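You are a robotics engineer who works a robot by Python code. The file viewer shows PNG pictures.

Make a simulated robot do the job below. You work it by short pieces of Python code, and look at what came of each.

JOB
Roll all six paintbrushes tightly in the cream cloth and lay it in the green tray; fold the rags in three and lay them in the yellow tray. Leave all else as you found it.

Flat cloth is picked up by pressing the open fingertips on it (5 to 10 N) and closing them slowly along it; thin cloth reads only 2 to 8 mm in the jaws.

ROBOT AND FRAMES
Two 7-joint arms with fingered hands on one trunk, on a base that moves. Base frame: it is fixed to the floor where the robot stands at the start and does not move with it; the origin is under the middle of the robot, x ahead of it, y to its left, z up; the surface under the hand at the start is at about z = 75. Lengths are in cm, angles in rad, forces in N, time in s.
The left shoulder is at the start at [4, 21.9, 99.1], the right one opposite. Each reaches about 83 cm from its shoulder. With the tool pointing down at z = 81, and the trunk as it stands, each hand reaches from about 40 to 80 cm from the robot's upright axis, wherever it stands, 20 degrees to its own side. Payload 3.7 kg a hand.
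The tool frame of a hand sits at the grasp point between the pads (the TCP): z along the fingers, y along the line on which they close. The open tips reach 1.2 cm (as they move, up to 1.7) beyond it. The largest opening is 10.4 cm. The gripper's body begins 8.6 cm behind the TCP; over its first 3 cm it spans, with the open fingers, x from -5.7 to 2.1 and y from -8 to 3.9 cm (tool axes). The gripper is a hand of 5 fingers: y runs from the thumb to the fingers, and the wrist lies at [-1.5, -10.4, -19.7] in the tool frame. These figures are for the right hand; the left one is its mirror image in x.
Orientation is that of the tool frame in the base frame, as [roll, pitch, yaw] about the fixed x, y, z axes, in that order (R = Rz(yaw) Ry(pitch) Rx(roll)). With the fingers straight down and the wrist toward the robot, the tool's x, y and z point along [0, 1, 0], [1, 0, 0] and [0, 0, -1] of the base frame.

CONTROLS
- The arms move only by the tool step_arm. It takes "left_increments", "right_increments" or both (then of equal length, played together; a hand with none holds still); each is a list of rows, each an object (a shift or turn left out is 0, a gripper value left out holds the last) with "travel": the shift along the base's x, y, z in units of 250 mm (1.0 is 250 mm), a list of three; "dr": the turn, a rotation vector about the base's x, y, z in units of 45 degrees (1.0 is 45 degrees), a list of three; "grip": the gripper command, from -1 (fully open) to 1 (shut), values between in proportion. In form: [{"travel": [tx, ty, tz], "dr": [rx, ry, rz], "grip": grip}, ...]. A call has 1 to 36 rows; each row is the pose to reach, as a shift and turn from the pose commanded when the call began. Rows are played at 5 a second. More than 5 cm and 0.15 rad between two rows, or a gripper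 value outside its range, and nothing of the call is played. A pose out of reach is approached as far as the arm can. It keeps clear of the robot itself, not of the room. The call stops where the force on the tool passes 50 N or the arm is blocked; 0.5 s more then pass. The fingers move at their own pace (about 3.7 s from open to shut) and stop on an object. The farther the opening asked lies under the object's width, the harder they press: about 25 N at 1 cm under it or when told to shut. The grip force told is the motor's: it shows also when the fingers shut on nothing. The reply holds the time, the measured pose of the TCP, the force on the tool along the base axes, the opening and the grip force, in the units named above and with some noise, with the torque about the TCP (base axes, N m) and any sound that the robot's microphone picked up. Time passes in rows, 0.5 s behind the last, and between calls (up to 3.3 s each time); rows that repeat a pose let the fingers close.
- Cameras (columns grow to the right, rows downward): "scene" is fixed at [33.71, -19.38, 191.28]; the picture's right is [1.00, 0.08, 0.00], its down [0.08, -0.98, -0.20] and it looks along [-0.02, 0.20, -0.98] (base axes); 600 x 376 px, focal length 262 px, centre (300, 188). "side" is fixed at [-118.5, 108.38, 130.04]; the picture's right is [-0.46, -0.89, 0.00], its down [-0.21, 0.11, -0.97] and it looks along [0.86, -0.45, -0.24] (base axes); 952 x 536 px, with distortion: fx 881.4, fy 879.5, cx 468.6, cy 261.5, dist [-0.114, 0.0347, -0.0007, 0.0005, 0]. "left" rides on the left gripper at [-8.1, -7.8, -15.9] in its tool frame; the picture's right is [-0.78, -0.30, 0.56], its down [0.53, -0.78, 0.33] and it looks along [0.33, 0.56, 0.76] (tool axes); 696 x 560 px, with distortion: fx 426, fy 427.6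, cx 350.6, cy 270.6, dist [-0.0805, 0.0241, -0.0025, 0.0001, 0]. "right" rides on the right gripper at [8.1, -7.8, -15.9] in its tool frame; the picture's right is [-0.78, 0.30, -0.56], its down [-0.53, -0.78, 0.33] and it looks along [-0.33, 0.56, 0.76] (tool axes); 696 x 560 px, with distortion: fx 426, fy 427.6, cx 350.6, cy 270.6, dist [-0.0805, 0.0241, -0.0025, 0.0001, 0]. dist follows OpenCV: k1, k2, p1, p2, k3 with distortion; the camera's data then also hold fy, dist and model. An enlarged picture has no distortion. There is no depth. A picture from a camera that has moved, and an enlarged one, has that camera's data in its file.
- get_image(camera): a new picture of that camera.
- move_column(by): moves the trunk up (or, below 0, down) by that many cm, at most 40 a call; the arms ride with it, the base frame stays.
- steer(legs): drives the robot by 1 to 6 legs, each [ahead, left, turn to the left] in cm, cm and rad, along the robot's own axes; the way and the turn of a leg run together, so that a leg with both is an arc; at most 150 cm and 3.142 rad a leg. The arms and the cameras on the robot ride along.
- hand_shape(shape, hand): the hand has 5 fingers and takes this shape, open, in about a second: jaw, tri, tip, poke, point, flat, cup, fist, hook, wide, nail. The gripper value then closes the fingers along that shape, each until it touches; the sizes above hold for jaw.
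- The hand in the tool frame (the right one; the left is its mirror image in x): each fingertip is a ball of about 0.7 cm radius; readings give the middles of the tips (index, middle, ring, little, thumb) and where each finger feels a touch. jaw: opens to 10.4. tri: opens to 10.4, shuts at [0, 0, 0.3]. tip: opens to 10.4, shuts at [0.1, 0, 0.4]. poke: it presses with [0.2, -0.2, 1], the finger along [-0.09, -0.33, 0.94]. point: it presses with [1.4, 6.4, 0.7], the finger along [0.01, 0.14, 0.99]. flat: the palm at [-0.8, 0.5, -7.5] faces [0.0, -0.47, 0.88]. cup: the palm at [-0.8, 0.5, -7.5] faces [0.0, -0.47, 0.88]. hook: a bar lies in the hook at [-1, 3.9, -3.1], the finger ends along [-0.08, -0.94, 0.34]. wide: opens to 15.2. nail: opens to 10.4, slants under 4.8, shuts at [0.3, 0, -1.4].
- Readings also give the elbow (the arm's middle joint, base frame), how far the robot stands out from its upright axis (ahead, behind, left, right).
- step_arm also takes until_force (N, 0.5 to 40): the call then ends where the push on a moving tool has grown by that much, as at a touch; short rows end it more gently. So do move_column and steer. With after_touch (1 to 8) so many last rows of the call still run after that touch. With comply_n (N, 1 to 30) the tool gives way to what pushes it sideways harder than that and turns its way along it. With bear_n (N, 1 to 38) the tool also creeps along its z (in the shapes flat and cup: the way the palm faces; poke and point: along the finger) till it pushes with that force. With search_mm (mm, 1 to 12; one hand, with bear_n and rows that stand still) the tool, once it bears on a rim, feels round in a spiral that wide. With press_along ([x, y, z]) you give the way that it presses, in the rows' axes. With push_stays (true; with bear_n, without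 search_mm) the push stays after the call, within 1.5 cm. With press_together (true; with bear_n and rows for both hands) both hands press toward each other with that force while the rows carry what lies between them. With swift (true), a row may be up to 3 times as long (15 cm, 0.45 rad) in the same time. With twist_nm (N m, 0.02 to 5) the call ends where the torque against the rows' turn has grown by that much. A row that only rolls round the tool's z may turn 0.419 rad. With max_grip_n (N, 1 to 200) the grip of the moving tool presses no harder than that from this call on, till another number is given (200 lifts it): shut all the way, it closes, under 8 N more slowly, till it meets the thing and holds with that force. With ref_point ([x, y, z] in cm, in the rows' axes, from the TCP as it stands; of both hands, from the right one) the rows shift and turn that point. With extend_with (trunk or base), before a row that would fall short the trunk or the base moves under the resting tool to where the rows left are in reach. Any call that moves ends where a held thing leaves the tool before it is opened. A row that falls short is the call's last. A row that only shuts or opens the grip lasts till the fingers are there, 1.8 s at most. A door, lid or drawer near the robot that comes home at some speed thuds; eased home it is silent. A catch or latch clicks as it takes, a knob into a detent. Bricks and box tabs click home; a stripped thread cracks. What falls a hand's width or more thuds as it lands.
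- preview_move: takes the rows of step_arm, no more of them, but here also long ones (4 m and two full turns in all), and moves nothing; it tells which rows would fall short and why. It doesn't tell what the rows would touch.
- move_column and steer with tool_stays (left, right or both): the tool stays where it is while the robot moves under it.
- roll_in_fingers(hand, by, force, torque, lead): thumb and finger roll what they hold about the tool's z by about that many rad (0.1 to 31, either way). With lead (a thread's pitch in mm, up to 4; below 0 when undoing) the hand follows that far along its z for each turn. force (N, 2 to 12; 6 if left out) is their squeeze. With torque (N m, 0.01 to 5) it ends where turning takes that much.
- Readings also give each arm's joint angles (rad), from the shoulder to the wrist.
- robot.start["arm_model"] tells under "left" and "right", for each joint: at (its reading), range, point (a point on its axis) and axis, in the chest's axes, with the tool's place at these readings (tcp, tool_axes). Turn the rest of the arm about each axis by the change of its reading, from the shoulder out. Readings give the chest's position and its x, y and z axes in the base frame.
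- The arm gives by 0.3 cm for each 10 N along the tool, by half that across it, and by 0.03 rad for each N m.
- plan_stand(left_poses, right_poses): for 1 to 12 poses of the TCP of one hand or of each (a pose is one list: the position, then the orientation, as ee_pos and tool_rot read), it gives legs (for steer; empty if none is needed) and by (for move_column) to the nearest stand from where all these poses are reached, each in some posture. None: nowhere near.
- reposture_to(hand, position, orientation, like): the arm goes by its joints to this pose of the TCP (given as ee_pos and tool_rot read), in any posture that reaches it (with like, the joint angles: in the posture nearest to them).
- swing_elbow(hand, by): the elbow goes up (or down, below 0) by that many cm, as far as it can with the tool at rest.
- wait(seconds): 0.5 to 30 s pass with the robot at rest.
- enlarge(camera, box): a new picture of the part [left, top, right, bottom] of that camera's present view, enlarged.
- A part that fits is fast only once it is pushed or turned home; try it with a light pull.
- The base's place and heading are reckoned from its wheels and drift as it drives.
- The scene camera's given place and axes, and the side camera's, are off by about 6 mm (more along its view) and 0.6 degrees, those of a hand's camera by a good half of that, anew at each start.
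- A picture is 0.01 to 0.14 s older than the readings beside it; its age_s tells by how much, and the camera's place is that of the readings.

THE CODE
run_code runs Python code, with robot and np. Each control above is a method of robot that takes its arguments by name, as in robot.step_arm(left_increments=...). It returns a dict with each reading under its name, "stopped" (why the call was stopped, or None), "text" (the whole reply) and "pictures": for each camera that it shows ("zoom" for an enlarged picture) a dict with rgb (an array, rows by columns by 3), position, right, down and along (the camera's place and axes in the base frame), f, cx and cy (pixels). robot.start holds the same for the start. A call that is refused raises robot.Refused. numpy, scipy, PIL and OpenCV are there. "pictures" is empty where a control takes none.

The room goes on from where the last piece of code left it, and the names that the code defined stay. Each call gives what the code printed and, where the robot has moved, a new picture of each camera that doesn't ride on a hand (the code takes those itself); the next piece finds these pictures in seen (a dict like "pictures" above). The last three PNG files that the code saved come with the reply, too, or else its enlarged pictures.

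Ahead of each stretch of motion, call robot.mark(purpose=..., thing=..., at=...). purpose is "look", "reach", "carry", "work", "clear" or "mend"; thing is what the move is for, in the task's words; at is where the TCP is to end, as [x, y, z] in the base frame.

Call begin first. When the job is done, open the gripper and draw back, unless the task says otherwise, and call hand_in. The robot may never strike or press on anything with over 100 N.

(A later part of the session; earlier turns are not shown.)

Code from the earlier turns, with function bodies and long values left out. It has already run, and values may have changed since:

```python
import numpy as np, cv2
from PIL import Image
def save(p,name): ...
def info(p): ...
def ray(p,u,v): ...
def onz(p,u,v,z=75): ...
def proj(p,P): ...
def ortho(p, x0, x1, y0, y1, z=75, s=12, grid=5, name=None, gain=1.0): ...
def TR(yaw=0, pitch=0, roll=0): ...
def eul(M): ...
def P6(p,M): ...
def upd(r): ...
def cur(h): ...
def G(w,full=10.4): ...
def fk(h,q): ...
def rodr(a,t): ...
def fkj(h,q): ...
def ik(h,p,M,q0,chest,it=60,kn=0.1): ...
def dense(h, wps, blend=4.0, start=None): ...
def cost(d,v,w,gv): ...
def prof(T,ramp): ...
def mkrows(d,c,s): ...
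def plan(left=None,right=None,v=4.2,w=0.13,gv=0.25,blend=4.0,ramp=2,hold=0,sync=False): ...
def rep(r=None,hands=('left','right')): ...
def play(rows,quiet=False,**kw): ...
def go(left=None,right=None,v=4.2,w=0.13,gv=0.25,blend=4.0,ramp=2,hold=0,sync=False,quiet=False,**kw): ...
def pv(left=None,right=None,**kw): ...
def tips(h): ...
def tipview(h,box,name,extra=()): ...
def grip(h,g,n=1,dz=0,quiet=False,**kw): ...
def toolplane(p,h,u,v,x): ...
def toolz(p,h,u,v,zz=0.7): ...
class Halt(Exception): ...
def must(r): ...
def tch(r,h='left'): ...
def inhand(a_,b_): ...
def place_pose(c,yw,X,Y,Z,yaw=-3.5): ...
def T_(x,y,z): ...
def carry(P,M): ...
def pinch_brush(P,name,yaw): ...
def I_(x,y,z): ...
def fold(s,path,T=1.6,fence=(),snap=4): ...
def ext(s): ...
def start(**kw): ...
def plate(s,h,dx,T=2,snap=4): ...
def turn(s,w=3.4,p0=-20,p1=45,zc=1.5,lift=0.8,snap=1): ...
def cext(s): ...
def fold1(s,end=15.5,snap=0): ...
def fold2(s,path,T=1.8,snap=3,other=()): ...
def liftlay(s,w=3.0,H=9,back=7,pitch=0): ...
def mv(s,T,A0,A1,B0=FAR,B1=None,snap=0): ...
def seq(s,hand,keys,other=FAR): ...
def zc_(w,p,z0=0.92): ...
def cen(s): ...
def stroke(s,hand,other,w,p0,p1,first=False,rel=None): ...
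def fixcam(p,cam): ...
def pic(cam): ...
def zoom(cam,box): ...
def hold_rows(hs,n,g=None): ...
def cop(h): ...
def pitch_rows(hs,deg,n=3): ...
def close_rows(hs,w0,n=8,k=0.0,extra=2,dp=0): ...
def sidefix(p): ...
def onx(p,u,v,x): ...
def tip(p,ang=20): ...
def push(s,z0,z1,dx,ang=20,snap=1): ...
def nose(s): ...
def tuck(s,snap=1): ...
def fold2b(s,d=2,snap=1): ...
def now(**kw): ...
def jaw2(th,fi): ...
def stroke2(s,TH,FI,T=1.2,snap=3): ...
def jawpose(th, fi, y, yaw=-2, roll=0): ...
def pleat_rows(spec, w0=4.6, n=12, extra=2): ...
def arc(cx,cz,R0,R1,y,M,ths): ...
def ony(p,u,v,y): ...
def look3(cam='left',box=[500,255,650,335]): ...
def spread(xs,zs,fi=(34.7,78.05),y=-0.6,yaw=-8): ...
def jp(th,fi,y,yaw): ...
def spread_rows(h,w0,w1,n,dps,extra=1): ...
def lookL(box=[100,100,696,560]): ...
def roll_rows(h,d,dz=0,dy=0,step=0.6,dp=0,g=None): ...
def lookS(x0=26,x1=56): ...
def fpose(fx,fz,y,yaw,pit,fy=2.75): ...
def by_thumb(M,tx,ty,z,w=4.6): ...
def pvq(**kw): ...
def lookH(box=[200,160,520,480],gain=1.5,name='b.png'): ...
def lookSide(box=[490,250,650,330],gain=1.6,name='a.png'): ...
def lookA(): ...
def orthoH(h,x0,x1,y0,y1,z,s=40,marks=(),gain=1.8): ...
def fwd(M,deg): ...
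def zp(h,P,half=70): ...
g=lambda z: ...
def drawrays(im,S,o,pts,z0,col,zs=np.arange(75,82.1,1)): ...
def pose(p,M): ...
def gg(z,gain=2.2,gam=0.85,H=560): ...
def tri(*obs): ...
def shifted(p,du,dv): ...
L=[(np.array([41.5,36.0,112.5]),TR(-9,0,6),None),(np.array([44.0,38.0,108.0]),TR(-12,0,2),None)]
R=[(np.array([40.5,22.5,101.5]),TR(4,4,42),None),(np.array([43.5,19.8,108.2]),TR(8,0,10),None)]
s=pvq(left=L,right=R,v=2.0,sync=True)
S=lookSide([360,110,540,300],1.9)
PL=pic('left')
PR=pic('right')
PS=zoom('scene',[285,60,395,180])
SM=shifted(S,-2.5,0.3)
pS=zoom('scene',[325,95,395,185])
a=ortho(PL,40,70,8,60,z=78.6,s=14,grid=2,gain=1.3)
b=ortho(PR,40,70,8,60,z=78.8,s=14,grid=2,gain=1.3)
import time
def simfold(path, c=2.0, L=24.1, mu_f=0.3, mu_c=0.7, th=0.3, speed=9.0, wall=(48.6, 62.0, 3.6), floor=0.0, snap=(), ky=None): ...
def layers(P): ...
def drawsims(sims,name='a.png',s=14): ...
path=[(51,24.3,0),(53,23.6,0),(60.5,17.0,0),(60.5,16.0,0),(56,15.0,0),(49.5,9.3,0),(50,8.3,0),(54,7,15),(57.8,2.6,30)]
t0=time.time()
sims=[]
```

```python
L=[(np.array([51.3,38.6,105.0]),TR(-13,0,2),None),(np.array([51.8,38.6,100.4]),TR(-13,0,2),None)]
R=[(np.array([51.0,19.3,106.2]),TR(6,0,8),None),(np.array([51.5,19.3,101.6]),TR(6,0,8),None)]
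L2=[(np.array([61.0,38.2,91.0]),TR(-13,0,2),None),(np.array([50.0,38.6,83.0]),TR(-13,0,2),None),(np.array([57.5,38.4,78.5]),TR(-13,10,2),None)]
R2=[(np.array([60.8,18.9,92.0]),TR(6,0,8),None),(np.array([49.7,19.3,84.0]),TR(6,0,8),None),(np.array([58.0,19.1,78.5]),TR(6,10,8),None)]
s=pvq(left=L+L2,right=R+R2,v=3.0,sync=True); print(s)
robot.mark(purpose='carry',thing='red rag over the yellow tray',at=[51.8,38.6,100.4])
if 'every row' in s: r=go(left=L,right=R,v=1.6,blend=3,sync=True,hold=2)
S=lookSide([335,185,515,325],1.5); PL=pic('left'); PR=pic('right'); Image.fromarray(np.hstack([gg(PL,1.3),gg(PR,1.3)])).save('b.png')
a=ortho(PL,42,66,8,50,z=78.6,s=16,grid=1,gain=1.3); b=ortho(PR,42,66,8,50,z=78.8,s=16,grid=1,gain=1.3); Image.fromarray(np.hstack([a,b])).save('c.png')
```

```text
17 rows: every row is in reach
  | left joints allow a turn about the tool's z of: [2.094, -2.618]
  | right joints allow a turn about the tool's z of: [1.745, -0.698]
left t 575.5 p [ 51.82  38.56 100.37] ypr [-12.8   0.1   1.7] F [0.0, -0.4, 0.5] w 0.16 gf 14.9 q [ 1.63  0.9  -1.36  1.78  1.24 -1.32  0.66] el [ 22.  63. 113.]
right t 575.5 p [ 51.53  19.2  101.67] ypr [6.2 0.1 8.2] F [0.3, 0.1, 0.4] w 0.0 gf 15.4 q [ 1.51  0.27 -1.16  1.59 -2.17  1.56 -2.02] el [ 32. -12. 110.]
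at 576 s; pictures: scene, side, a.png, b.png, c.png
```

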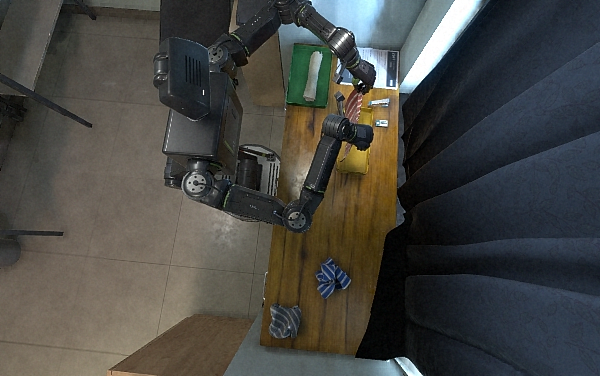

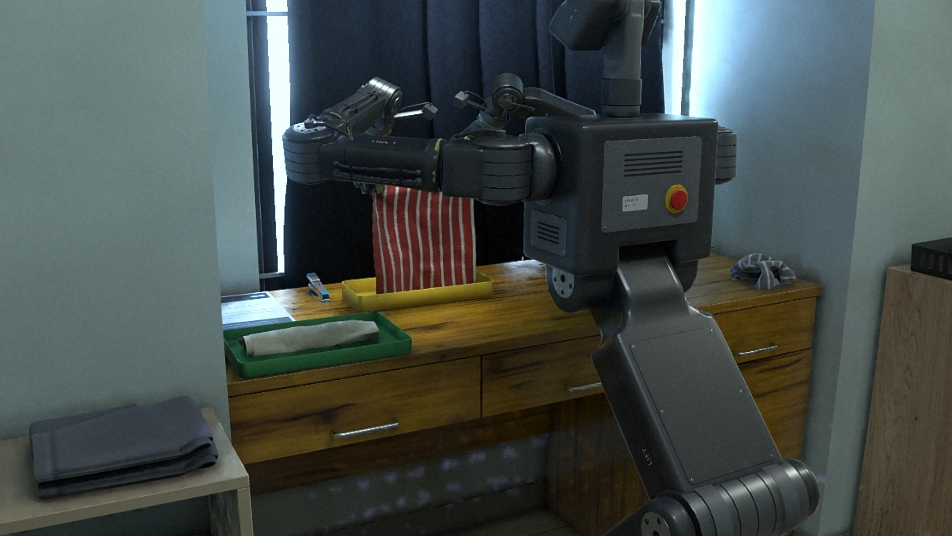

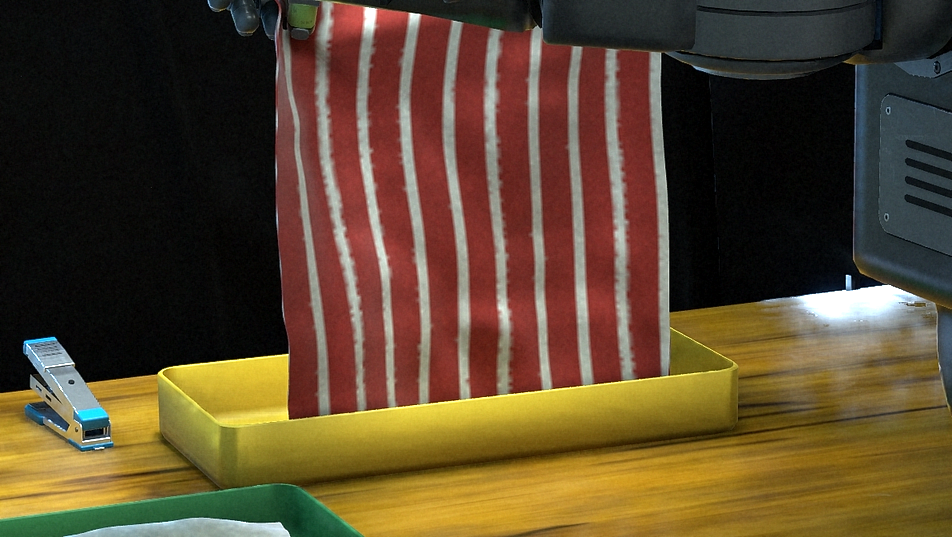

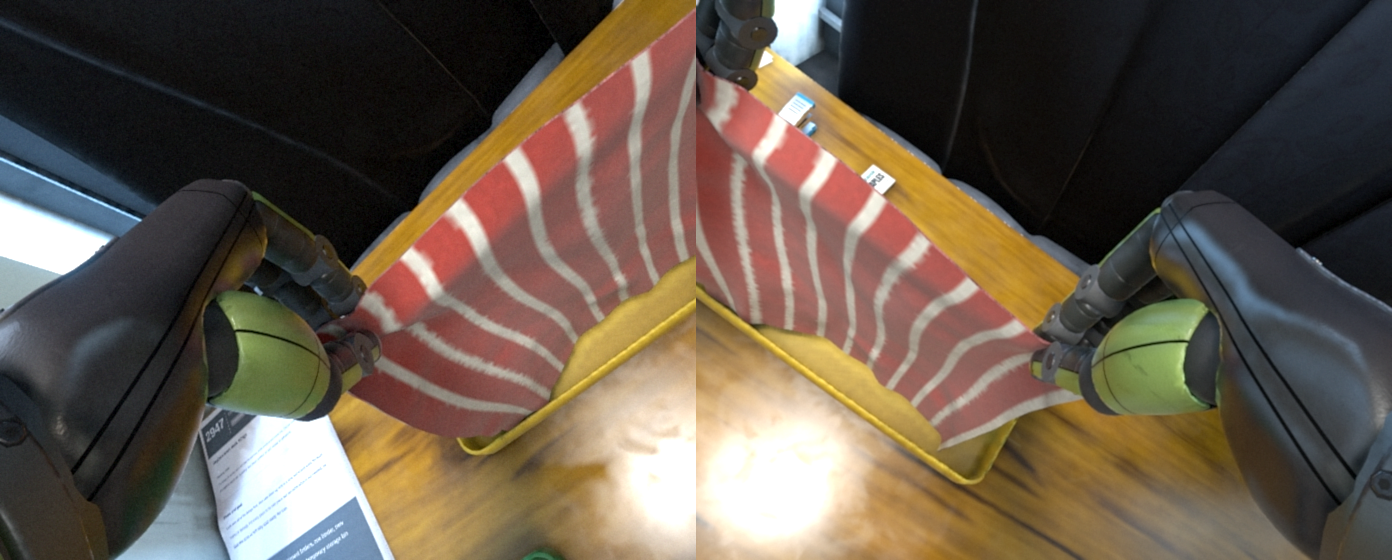

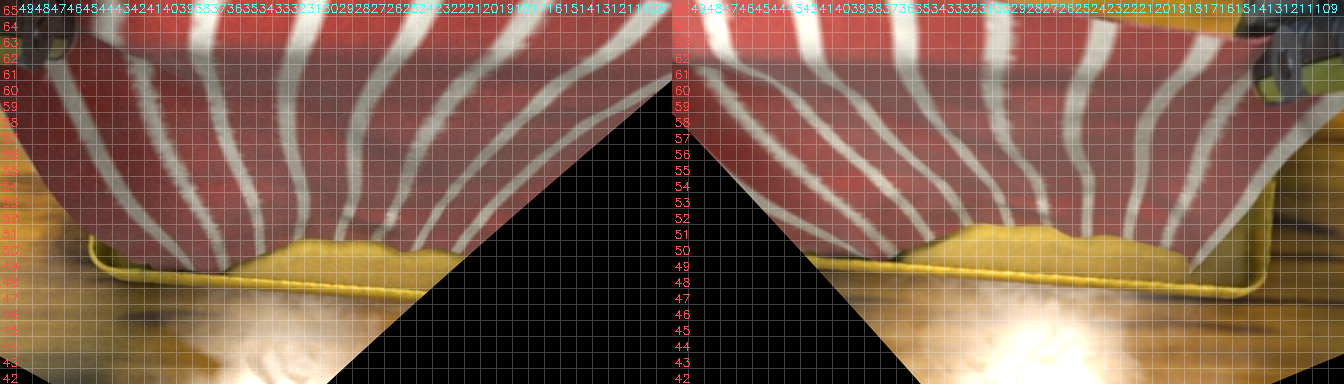

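```python
def zpath(pts,dL,dR,base=0.0,yl=38.1,yr=18.8,oL=(0.3,75.0),oR=(-0.15,75.3),ML0=TR(-13,0,2),MR0=TR(6,0,8)):
    # pts: (x,h,pitch,k) ; k=1 while the cloth hangs (length offset goes to z), 0 when it lies (offset goes to x)
    L=[];R=[]
    for x,h,pt,k in pts:
        dy=-0.058*(x-55.3)
        L.append((np.array([x+oL[0]+(1-k)*dL,yl+dy,oL[1]+base+h+k*dL]),fwd(ML0,pt),None))
        R.append((np.array([x+oR[0]+(1-k)*dR,yr+dy,oR[1]+base+h+k*dR]),fwd(MR0,pt),None))
    return L,R
dL,dR=-0.6,1.1
L,R=zpath([(52.4,24.6,0,1),(54.4,23.5,0,1),(61,17.0,0,1)],dL,dR)
robot.mark(purpose='work',thing='red rag, folded in three into the yellow tray',at=list(L[-1][0]))
r=go(left=L,right=R,v=1.3,blend=1,sync=True)
def lookTray(gain=1.3,z=76.0):
    global PL,PR,S,PS
    S=lookSide([335,215,505,325],1.5); PL=pic('left'); PR=pic('right')
    a=ortho(PL,45,66,10,48,z=z-0.2,s=18,grid=2,gain=gain); b=ortho(PR,45,66,10,48,z=z+0.1,s=18,grid=2,gain=gain)
    PS=zoom('scene',[325,95,395,185]); c=ortho(PS,45,66,10,48,z=z,s=18,grid=2,gain=1.1)
    Image.fromarray(np.vstack([np.hstack([a,b]),np.hstack([c,np.zeros_like(c)])])).save('c.png')
    Image.fromarray(np.hstack([gg(PL,gain),gg(PR,gain)])).save('b.png')
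lookTray(z=75.5)
```

```text
| left joints allow a turn about the tool's z of: [1.222, -1.745]
  | right joints allow a turn about the tool's z of: [1.047, -0.524]
left t 579.1 p [61.31 37.82 91.46] ypr [-13.3   0.2   2. ] F [0.2, -0.5, 0.3] w 0.16 gf 15.0 q [ 1.49  0.68 -1.43  1.36  1.17 -1.08  0.49] el [ 27.  57. 110.]
right t 579.1 p [60.75 18.48 93.35] ypr [6.1 0.1 8.1] F [0.2, 0.2, 0.2] w 0.0 gf 15.1 q [ 1.41  0.19 -1.22  1.19 -2.24  1.27 -2.24] el [ 32.  -9. 107.]
at 579 s; pictures: scene, side, a.png, c.png, b.png
```

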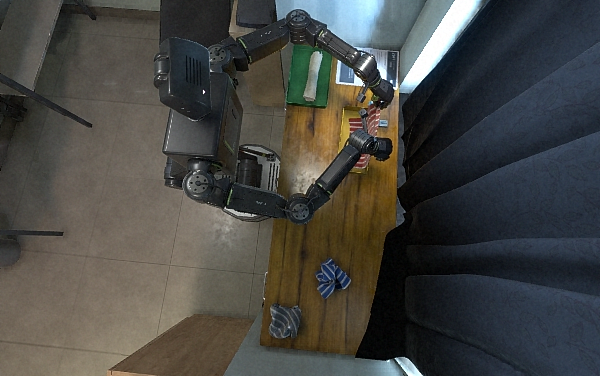

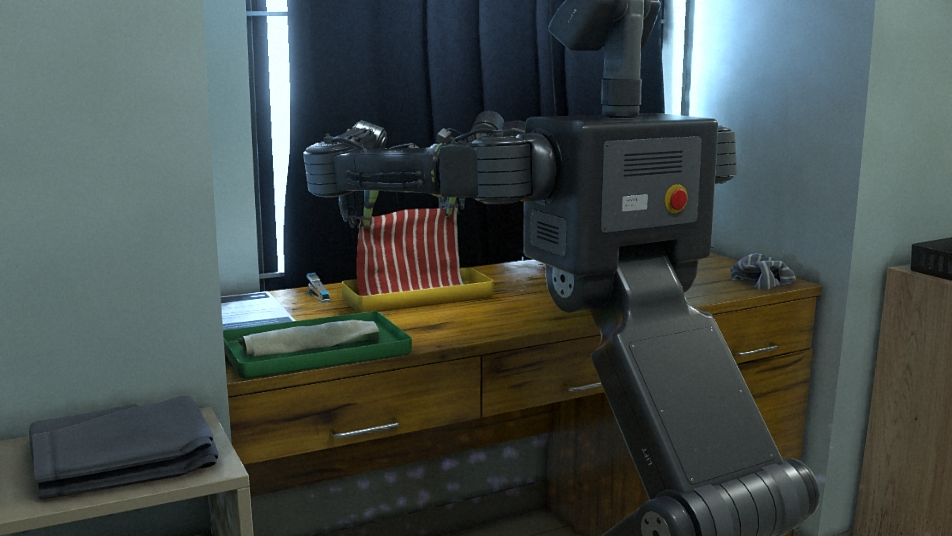

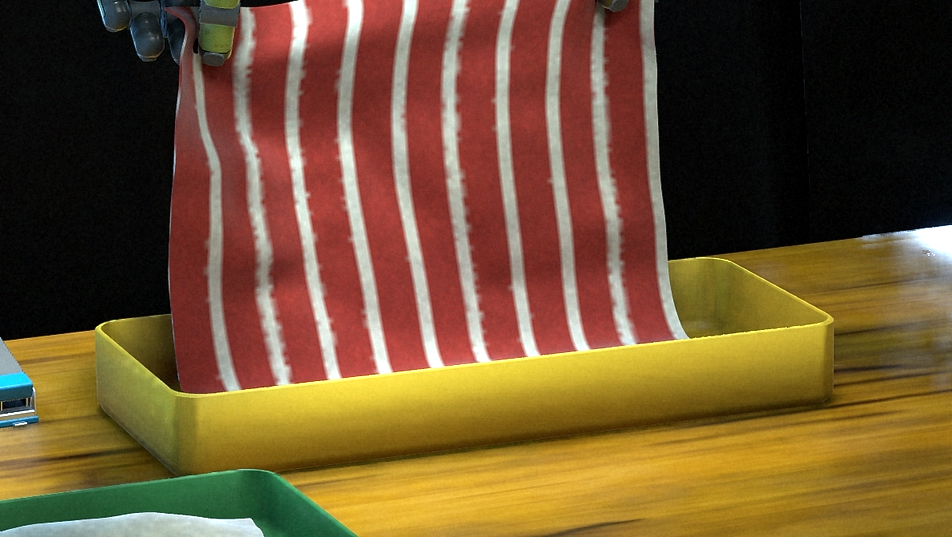

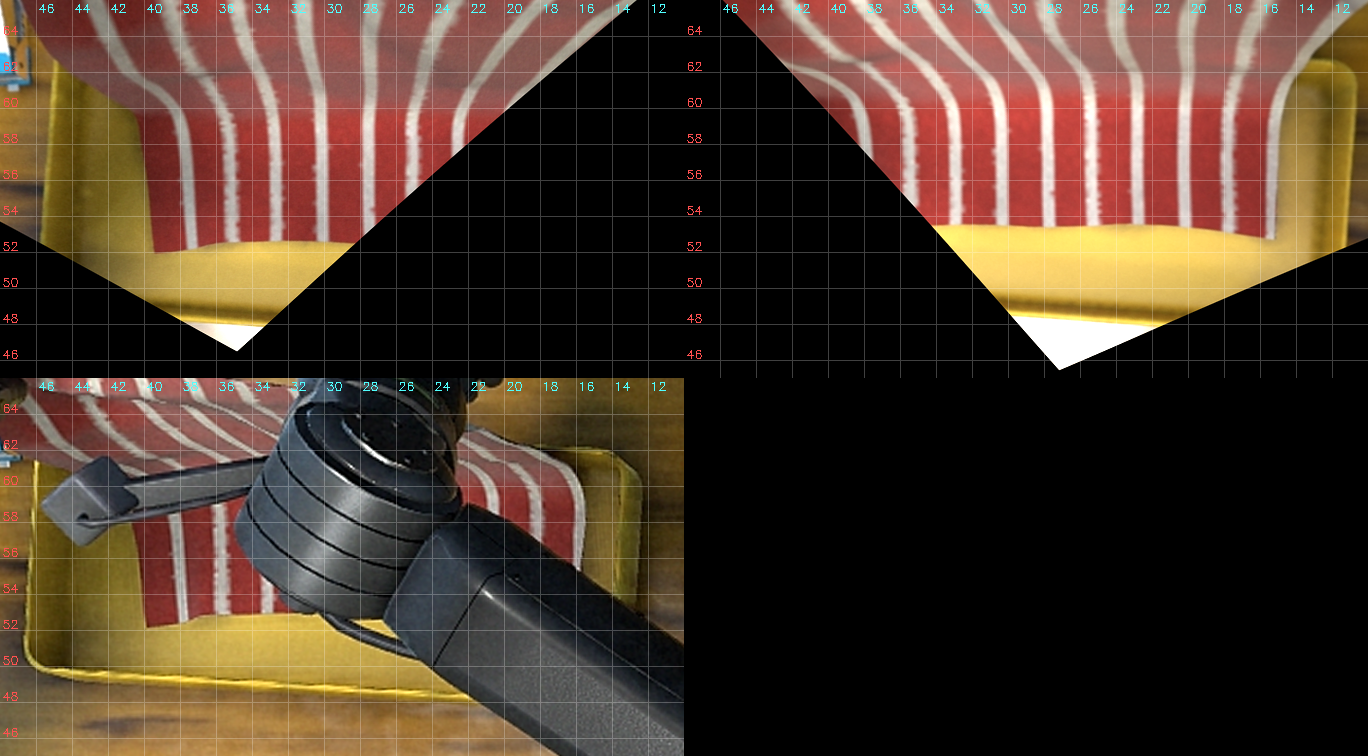

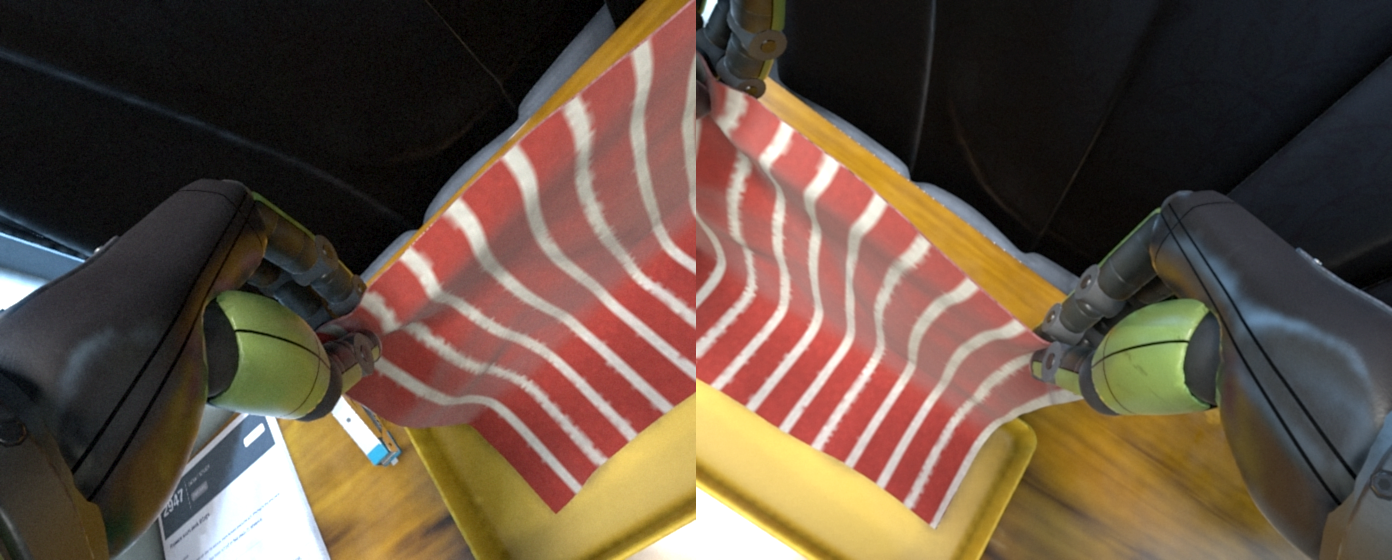

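```python
S=lookSide([345,195,485,305],1.5); im=np.array(Image.open('a.png'))
def ony(p,u,v,y):
    o,d=ray(p,u,v); return o+d*(y-o[1])/d[1]
SRr=shifted(S,-2.0,1.5); SLl=shifted(S,-3.0,-1.0)
cols=[(255,255,0),(0,255,255),(0,255,0)]
PRz=zoom('right',[180,300,440,540]); ir=gg(PRz,1.3,H=PRz['rgb'].shape[0])
for c,col in zip((0.9,1.4,2.0),cols):
    P=simfold([(51,24.3,0),(53,23.6,0),(60.75,17.0,0)],c=c,wall=None)[-1]; print(c,'hem',P[0].round(2),'deficit',round(17+60.75-P[0,0]-24.1,2))
    W=np.stack([P[:,0],np.full(len(P),15.5),75.3+P[:,1]],1)
    for pic_,img in((SRr,im),(PRz,ir)):
        for u,v in proj(pic_,W): cv2.circle(img,(int(u),int(v)),2,col,-1)
for t in tips('right')[[0,4]]:
    u,v=proj(SRr,t); cv2.circle(im,(int(u),int(v)),5,(0,0,255),1)
for t in tips('left')[[0,4]]:
    u,v=proj(SLl,t); cv2.circle(im,(int(u),int(v)),5,(0,0,255),1)
Image.fromarray(im).save('a.png'); Image.fromarray(ir).save('b.png')
```

```text
0.9 hem [50.61  0.15] deficit 3.04
1.4 hem [50.91  0.15] deficit 2.74
2.0 hem [54.24  0.15] deficit -0.59
at 579 s; pictures: a.png, b.png
```

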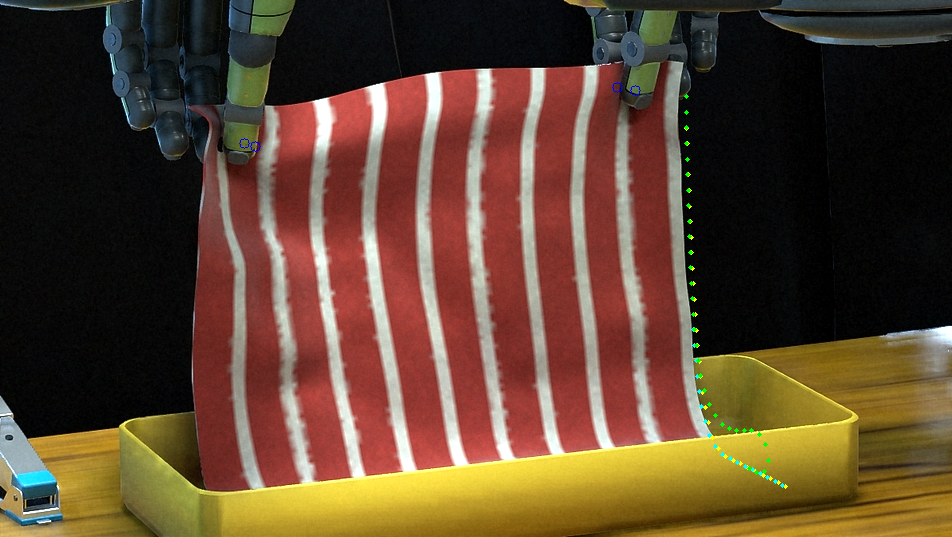

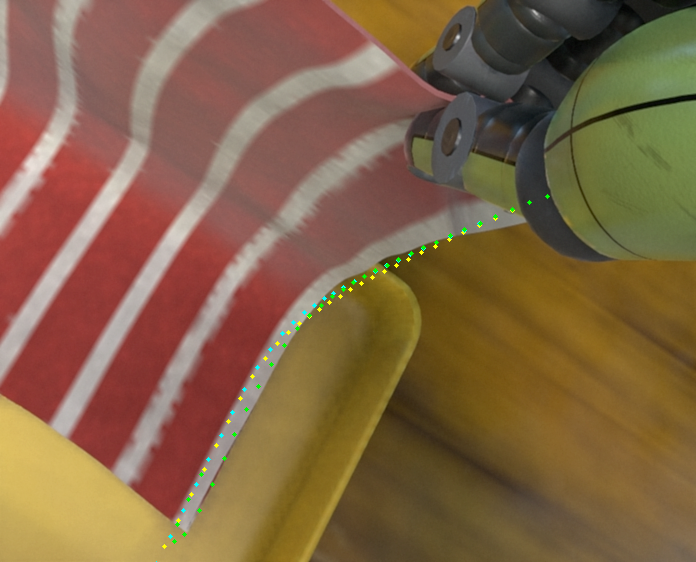

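```python
base_path=[(51.3,24.6,0),(53.3,23.5,0),(61,17.0,0)]
for c,mu in [(1.0,0.3),(1.4,0.3),(1.4,0.15),(1.7,0.3)]:
    P=simfold(base_path,c=c,L=23.0,mu_f=mu)[-1]; print(c,mu,P[0].round(2),P[::4].round(1).tolist())
def lay(P,dep=1.7):
    x=P[:,0]; ds=np.linalg.norm(P[1]-P[0]); i1=np.argmax(x[:18]); i2=i1+np.argmin(x[i1:])
    return 'e0 %.1f f1 %.1f f2 %.1f | s %.1f %.1f %.1f | hmax %.1f'%(x[0],x[i1],x[i2],i1*ds,(i2-i1)*ds,(len(x)-1-i2)*ds+dep,P[:-3,1].max())
sims=[]
rest=[(60.5,15.6,0),(56.5,14.2,0),(51.0,8.6,0),(51.3,7.6,0),(55,6.2,5),(58.3,2.4,10)]
for c,mu in [(1.0,0.3),(1.4,0.3),(1.8,0.3)]:
    o=simfold(base_path+rest,c=c,L=23.0,mu_f=mu,snap=(2,3,4,5,6,7)); sims.append((o,base_path+rest)); print(c,mu,lay(o[-1]))
drawsims(sims)
```

```text
1.0 0.3 [52.02  0.15] [[52.0, 0.1], [54.9, 0.1], [57.7, 0.4], [59.3, 2.7], [59.9, 5.5], [60.3, 8.4], [60.6, 11.2], [60.9, 14.1], [61.0, 17.0]]
1.4 0.3 [51.94  0.15] [[51.9, 0.1], [54.8, 0.1], [57.6, 0.5], [59.3, 2.7], [60.0, 5.5], [60.4, 8.4], [60.6, 11.2], [60.9, 14.1], [61.0, 17.0]]
1.4 0.15 [52.31  0.15] [[52.3, 0.1], [55.2, 0.1], [58.0, 0.4], [59.7, 2.7], [60.2, 5.5], [60.5, 8.4], [60.7, 11.2], [60.9, 14.1], [61.0, 17.0]]
1.7 0.3 [51.89  0.15] [[51.9, 0.1], [54.8, 0.1], [57.6, 0.5], [59.4, 2.7], [60.0, 5.5], [60.4, 8.4], [60.7, 11.2], [60.9, 14.1], [61.0, 17.0]]
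1.0 0.3 e0 51.8 f1 59.7 f2 52.3 | s 7.9 7.9 8.9 | hmax 1.3
1.4 0.3 e0 51.8 f1 59.6 f2 52.7 | s 7.9 7.9 8.9 | hmax 1.7
1.8 0.3 e0 51.7 f1 60.2 f2 53.4 | s 8.6 7.9 8.2 | hmax 1.9
at 579 s; pictures: a.png
```

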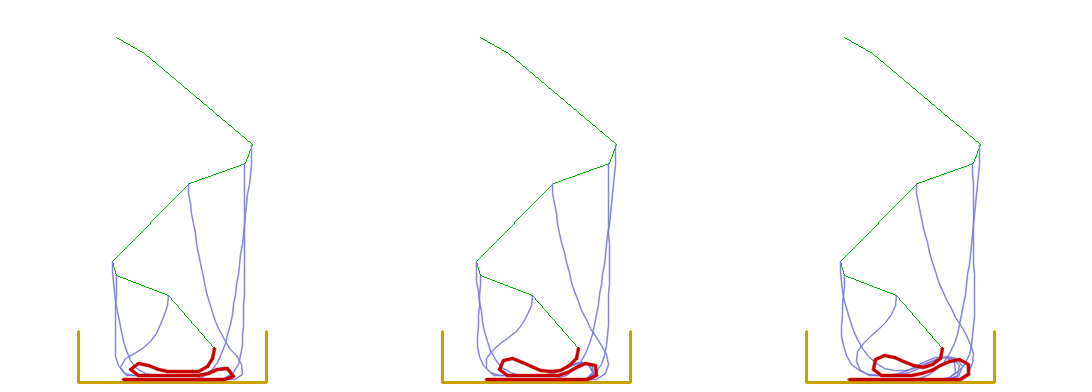

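```python
sims=[]
for rest in ([(60.8,15.0,0),(56.5,13.4,0),(51.2,7.7,0),(51.3,6.7,0),(55,5.2,5),(57.6,2.2,12)],[(60.8,15.0,0),(56.5,13.4,0),(50.5,7.7,0),(50.8,6.6,0),(54.5,5.0,5),(57.2,2.2,12)]):
  for c,mu in [(1.0,0.3),(1.4,0.2),(1.8,0.3)]:
    o=simfold(base_path+rest,c=c,L=22.5,mu_f=mu,snap=(2,3,4,5,6,7)); sims.append((o,base_path+rest)); print(c,mu,lay(o[-1],2.2))
drawsims(sims,s=10)
```

```text
1.0 0.3 e0 52.6 f1 60.2 f2 52.3 | s 7.7 8.4 8.5 | hmax 1.3
1.4 0.2 e0 52.4 f1 60.1 f2 52.7 | s 7.7 8.4 8.5 | hmax 1.6
1.8 0.3 e0 52.4 f1 60.3 f2 53.0 | s 8.4 8.4 7.8 | hmax 1.9
1.0 0.3 e0 52.6 f1 60.1 f2 52.0 | s 7.7 8.4 8.5 | hmax 1.3
1.4 0.2 e0 52.4 f1 60.0 f2 52.2 | s 7.7 8.4 8.5 | hmax 1.6
1.8 0.3 e0 52.4 f1 59.9 f2 52.5 | s 7.7 8.4 8.5 | hmax 1.9
at 579 s; pictures: a.png
```

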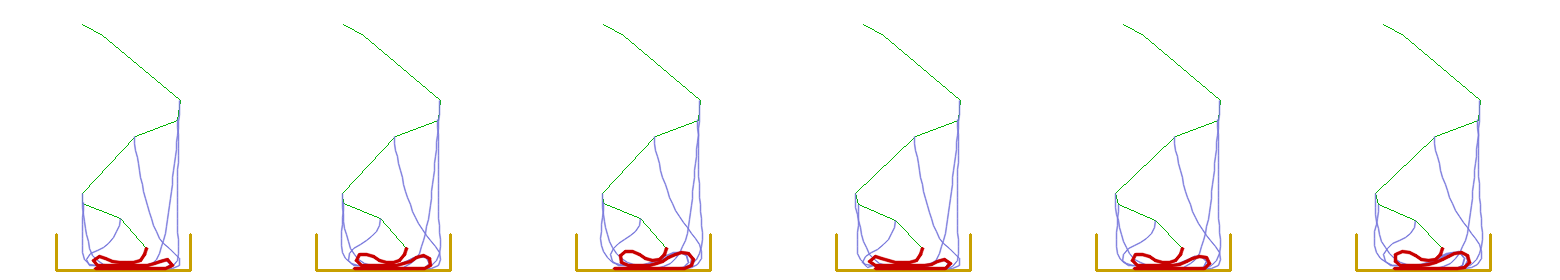

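```python
def zp2(pts,dL,dR,yl,yr,base=0.0,oL=(-0.25,75.0),oR=(0.4,75.3),ML0=TR(-13,0,2),MR0=TR(6,0,8),yaw=0.0):
    L=[];R=[]; e=-np.radians(yaw)*(yl-yr)/2
    for x,h,pt,k in pts:
        dy=np.radians(yaw)*(x-56)
        L.append((np.array([x+e+oL[0]+(1-k)*dL,yl+dy,oL[1]+base+h+k*dL]),fwd(ML0,pt),None))
        R.append((np.array([x-e+oR[0]+(1-k)*dR,yr+dy,oR[1]+base+h+k*dR]),fwd(MR0,pt),None))
    return L,R
L,R=zp2([(60.6,15.0,0,1),(56.5,13.4,0,1),(50.6,7.6,0,1),(50.8,6.6,0,1),(54.3,5.1,5,0.6)],dL,1.05,37.85,18.55)
s=pvq(left=L,right=R,v=1.3,blend=0.5,sync=True); print(s)
if 'every row' in s: r=go(left=L,right=R,v=1.3,blend=0.5,sync=True)
lookTray(z=76.0)
```

```text
18 rows: every row is in reach
  | left joints allow a turn about the tool's z of: [1.745, -2.269]
  | right joints allow a turn about the tool's z of: [1.396, -0.524]
left t 583.6 p [53.76 37.81 79.76] ypr [-13.    4.7   1.1] F [-0.1, -0.1, 0.2] w 0.16 gf 15.2 q [ 1.29  0.8  -1.5   1.6   1.   -0.99  0.7 ] el [ 24.  60. 105.]
right t 583.6 p [55.15 18.59 81.09] ypr [5.7 4.9 8.4] F [0.1, 0.2, 0.4] w 0.0 gf 14.7 q [ 1.21  0.25 -1.33  1.35 -2.35  1.2  -2.08] el [ 30. -11. 101.]
at 584 s; pictures: scene, side, a.png, c.png, b.png
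```

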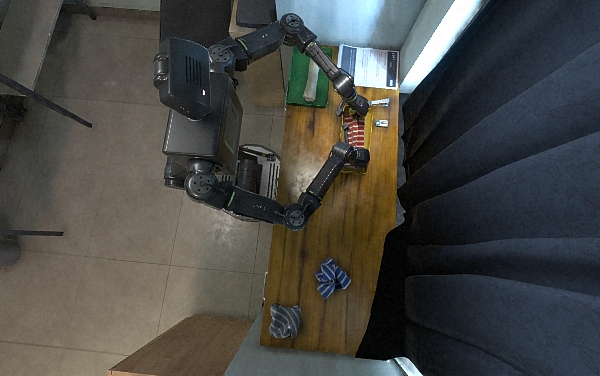

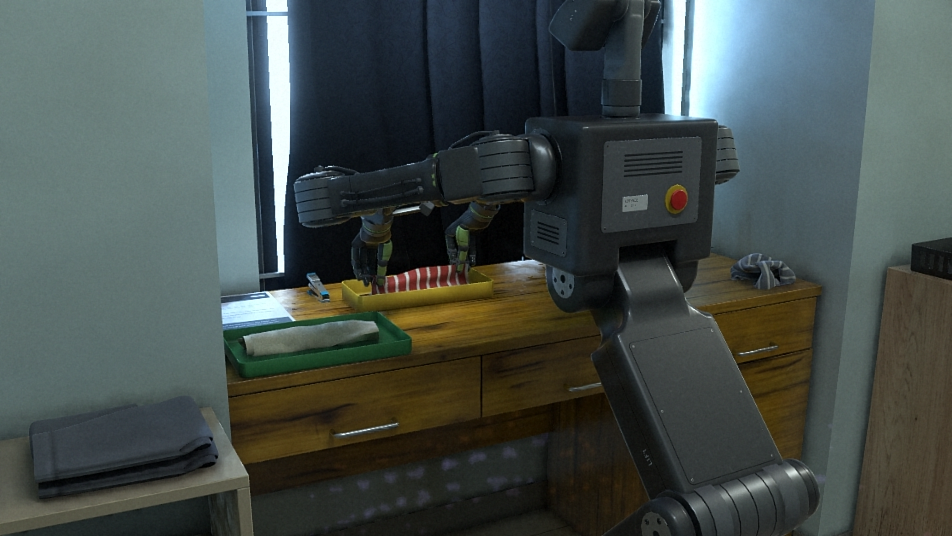

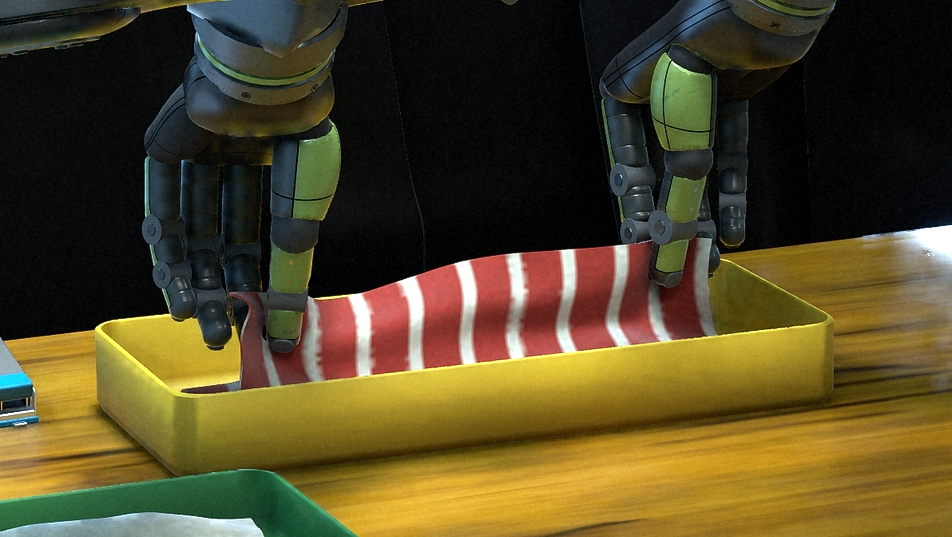

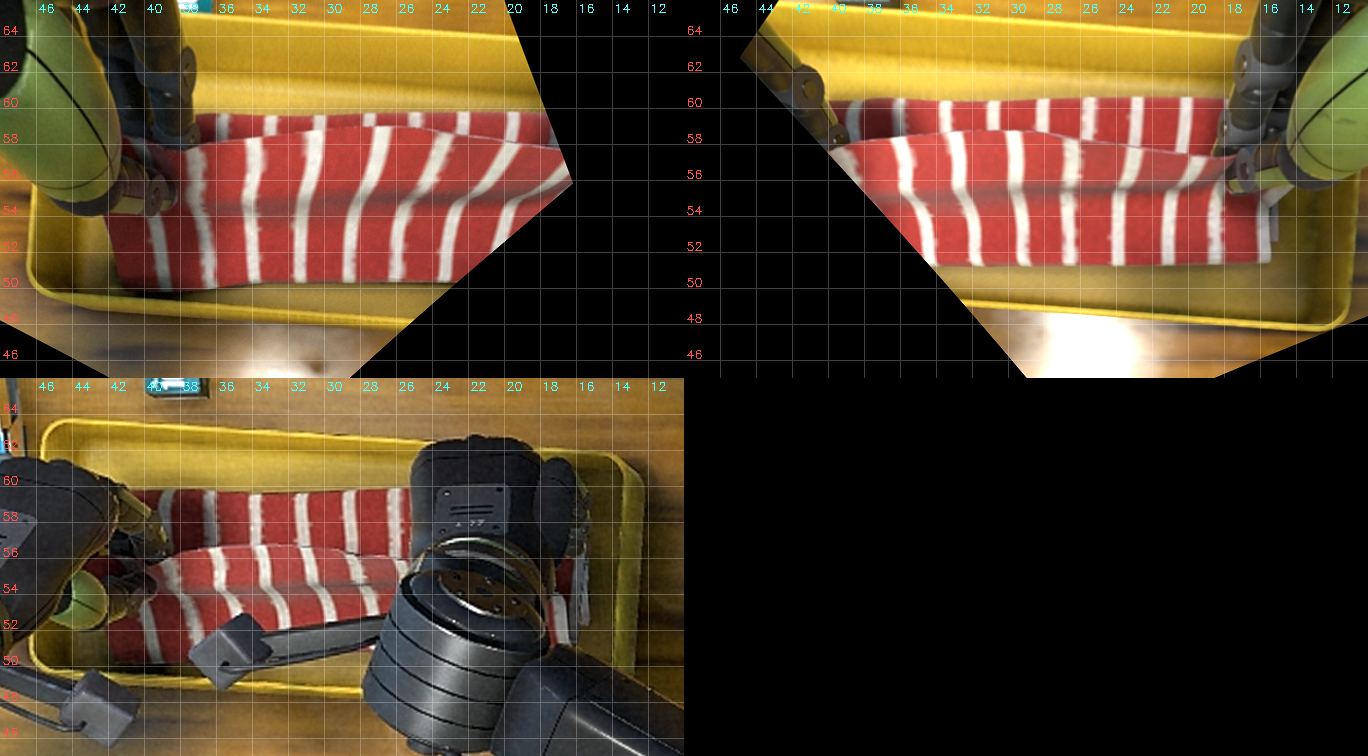

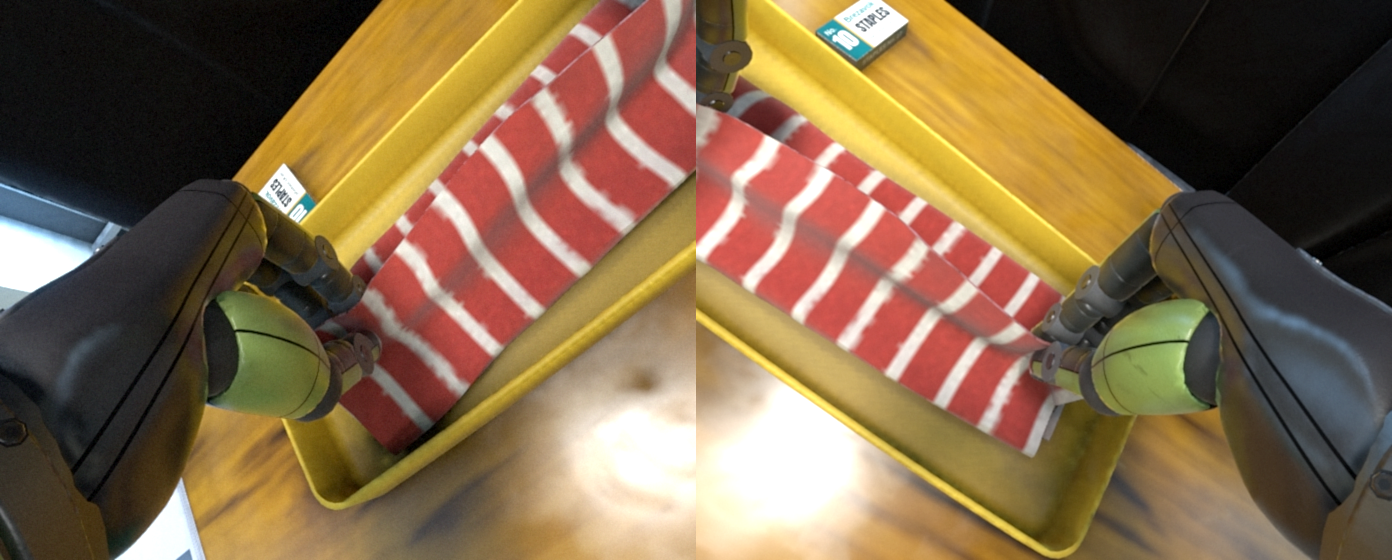

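```python
ML0=TR(-13,0,2); MR0=TR(6,0,8)
L=[(np.array([57.0,37.8,77.9]),fwd(ML0,16),None)]; R=[(np.array([58.5,18.5,79.1]),fwd(MR0,10),None)]
r=go(left=L,right=R,v=0.8,sync=True,until_force=4)
lookTray(z=76.0)
```

```text
| left joints allow a turn about the tool's z of: [0.873, -1.571]
  | right joints allow a turn about the tool's z of: [0.873, -0.349]
left t 586.3 p [57.07 37.75 77.86] ypr [-13.6  15.2  -1.9] F [0.0, 0.0, 0.3] w 0.16 gf 14.8 q [ 1.32  0.61 -1.51  1.19  1.29 -1.05  0.41] el [ 27.  55. 105.]
right t 586.3 p [58.53 18.44 79.1 ] ypr [6.  9.8 9.2] F [-0.1, 0.2, 0.4] w 0.0 gf 15.2 q [ 1.22  0.14 -1.31  1.03 -2.21  1.12 -2.28] el [ 31.  -8. 101.]
at 587 s; pictures: scene, side, a.png, c.png, b.png
```

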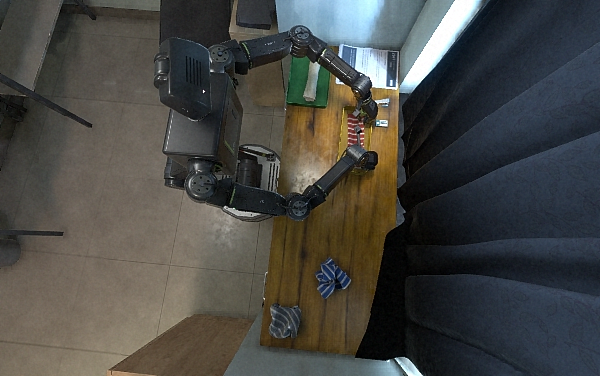

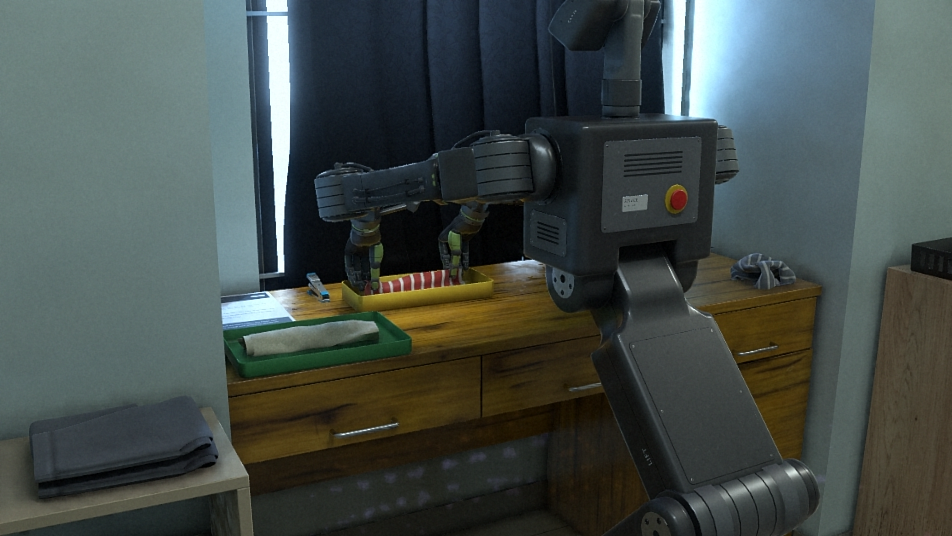

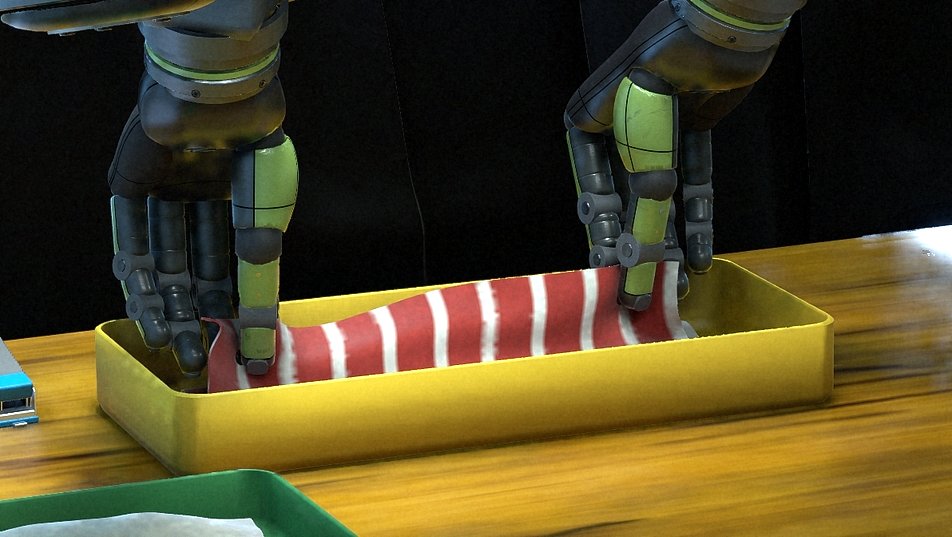

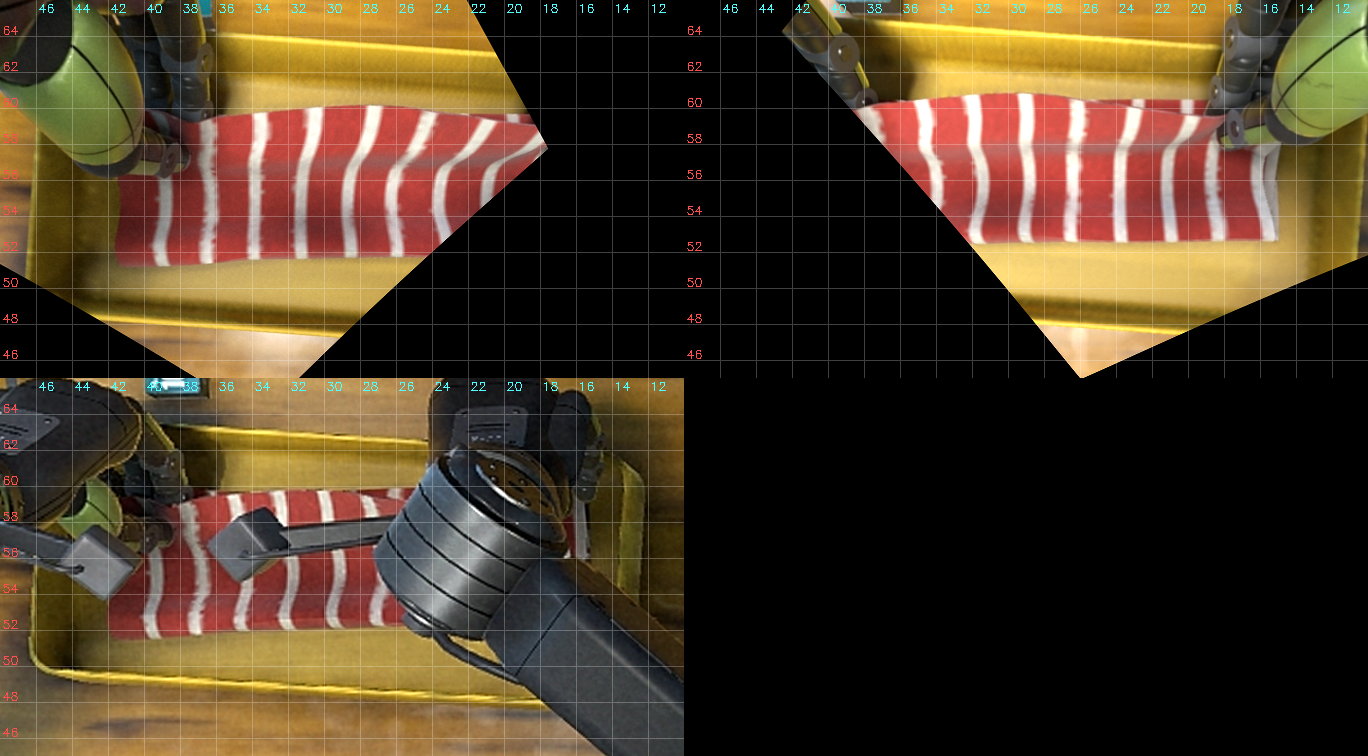

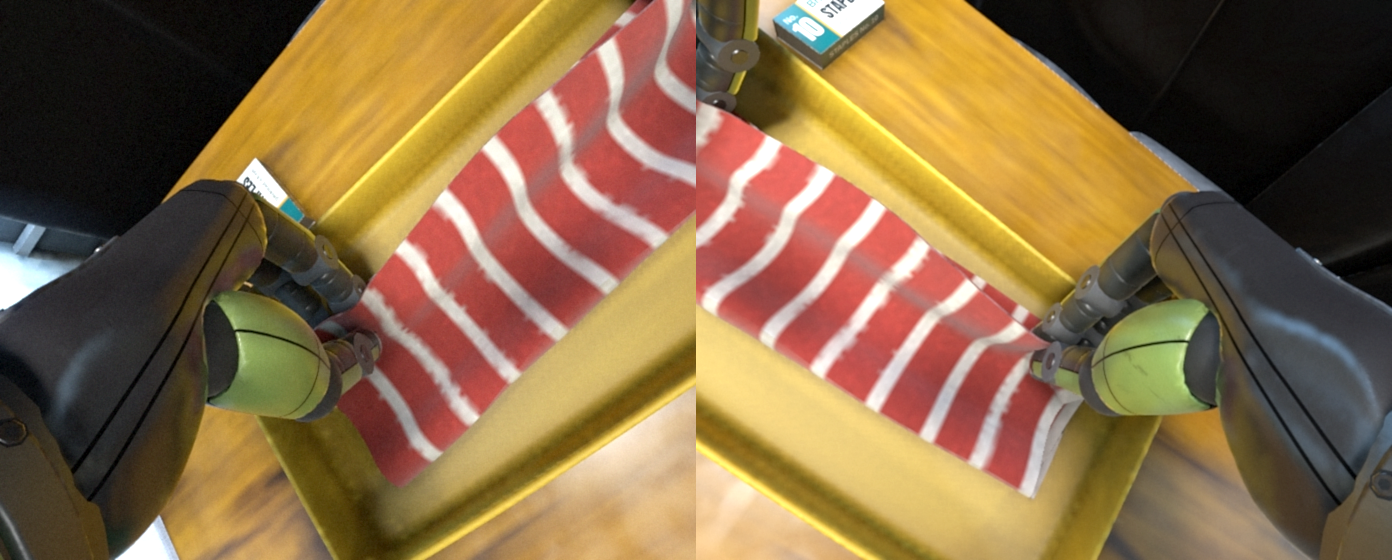

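```python
pL,ML=cur('left'); pR,MR=cur('right')
L=[(pL+[0.3,0,0.0],ML,G(2.4)),(pL+[0.6,0,3.0],ML,G(3.0)),(pL+[-2,2,9.0],TR(-13,5,-15),G(3.6)),(np.array([42.0,45.0,94.0]),TR(-20,0,-60),G(3.6))]
R=[(pR+[-0.4,0,0.0],MR,G(2.0)),(pR+[-0.2,0,3.0],MR,G(2.6)),(pR+[-2,-5,9.0],TR(4,3,5),G(3.6)),(np.array([48.0,-28.0,90.0]),TR(-15,0,0),G(3.8))]
s=pvq(left=L,right=R,v=3.5,gv=0.12,blend=1.5,sync=True); print(s)
robot.mark(purpose='clear',thing='red rag in the yellow tray',at=[48,-28,90])
if 'every row' in s: r=go(left=L,right=R,v=3.5,gv=0.12,blend=1.5,sync=True)
S=lookSide([335,245,505,325],1.5); PS=zoom('scene',[325,95,395,185]); c=ortho(PS,45,66,10,48,z=76,s=22,grid=2,gain=1.1,name='c.png')
Image.fromarray(np.hstack([gg(pic('left'),1.2),gg(pic('right'),2.0)])).save('b.png')
```

```text
22 rows: every row is in reach
  | left joints allow a turn about the tool's z of: [1.396, -2.618]
  | right joints allow a turn about the tool's z of: [2.618, -0.349]
left t 593.0 p [41.99 45.04 93.97] ypr [-20.2   0.3 -59.8] F [0.4, 0.1, -0.3] w 3.53 gf 0.0 q [ 0.9   1.31 -1.02  1.55  2.56 -1.02 -0.19] el [  9.  69. 106.]
right t 593.0 p [ 48.01 -27.95  89.94] ypr [-14.9   0.2  -0.2] F [0.3, 0.0, 0.3] w 3.83 gf 0.0 q [ 1.18  1.34 -1.16  1.73 -2.06  1.11 -2.42] el [ 10. -35. 109.]
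at 593 s; pictures: scene, side, a.png, c.png, b.png
```

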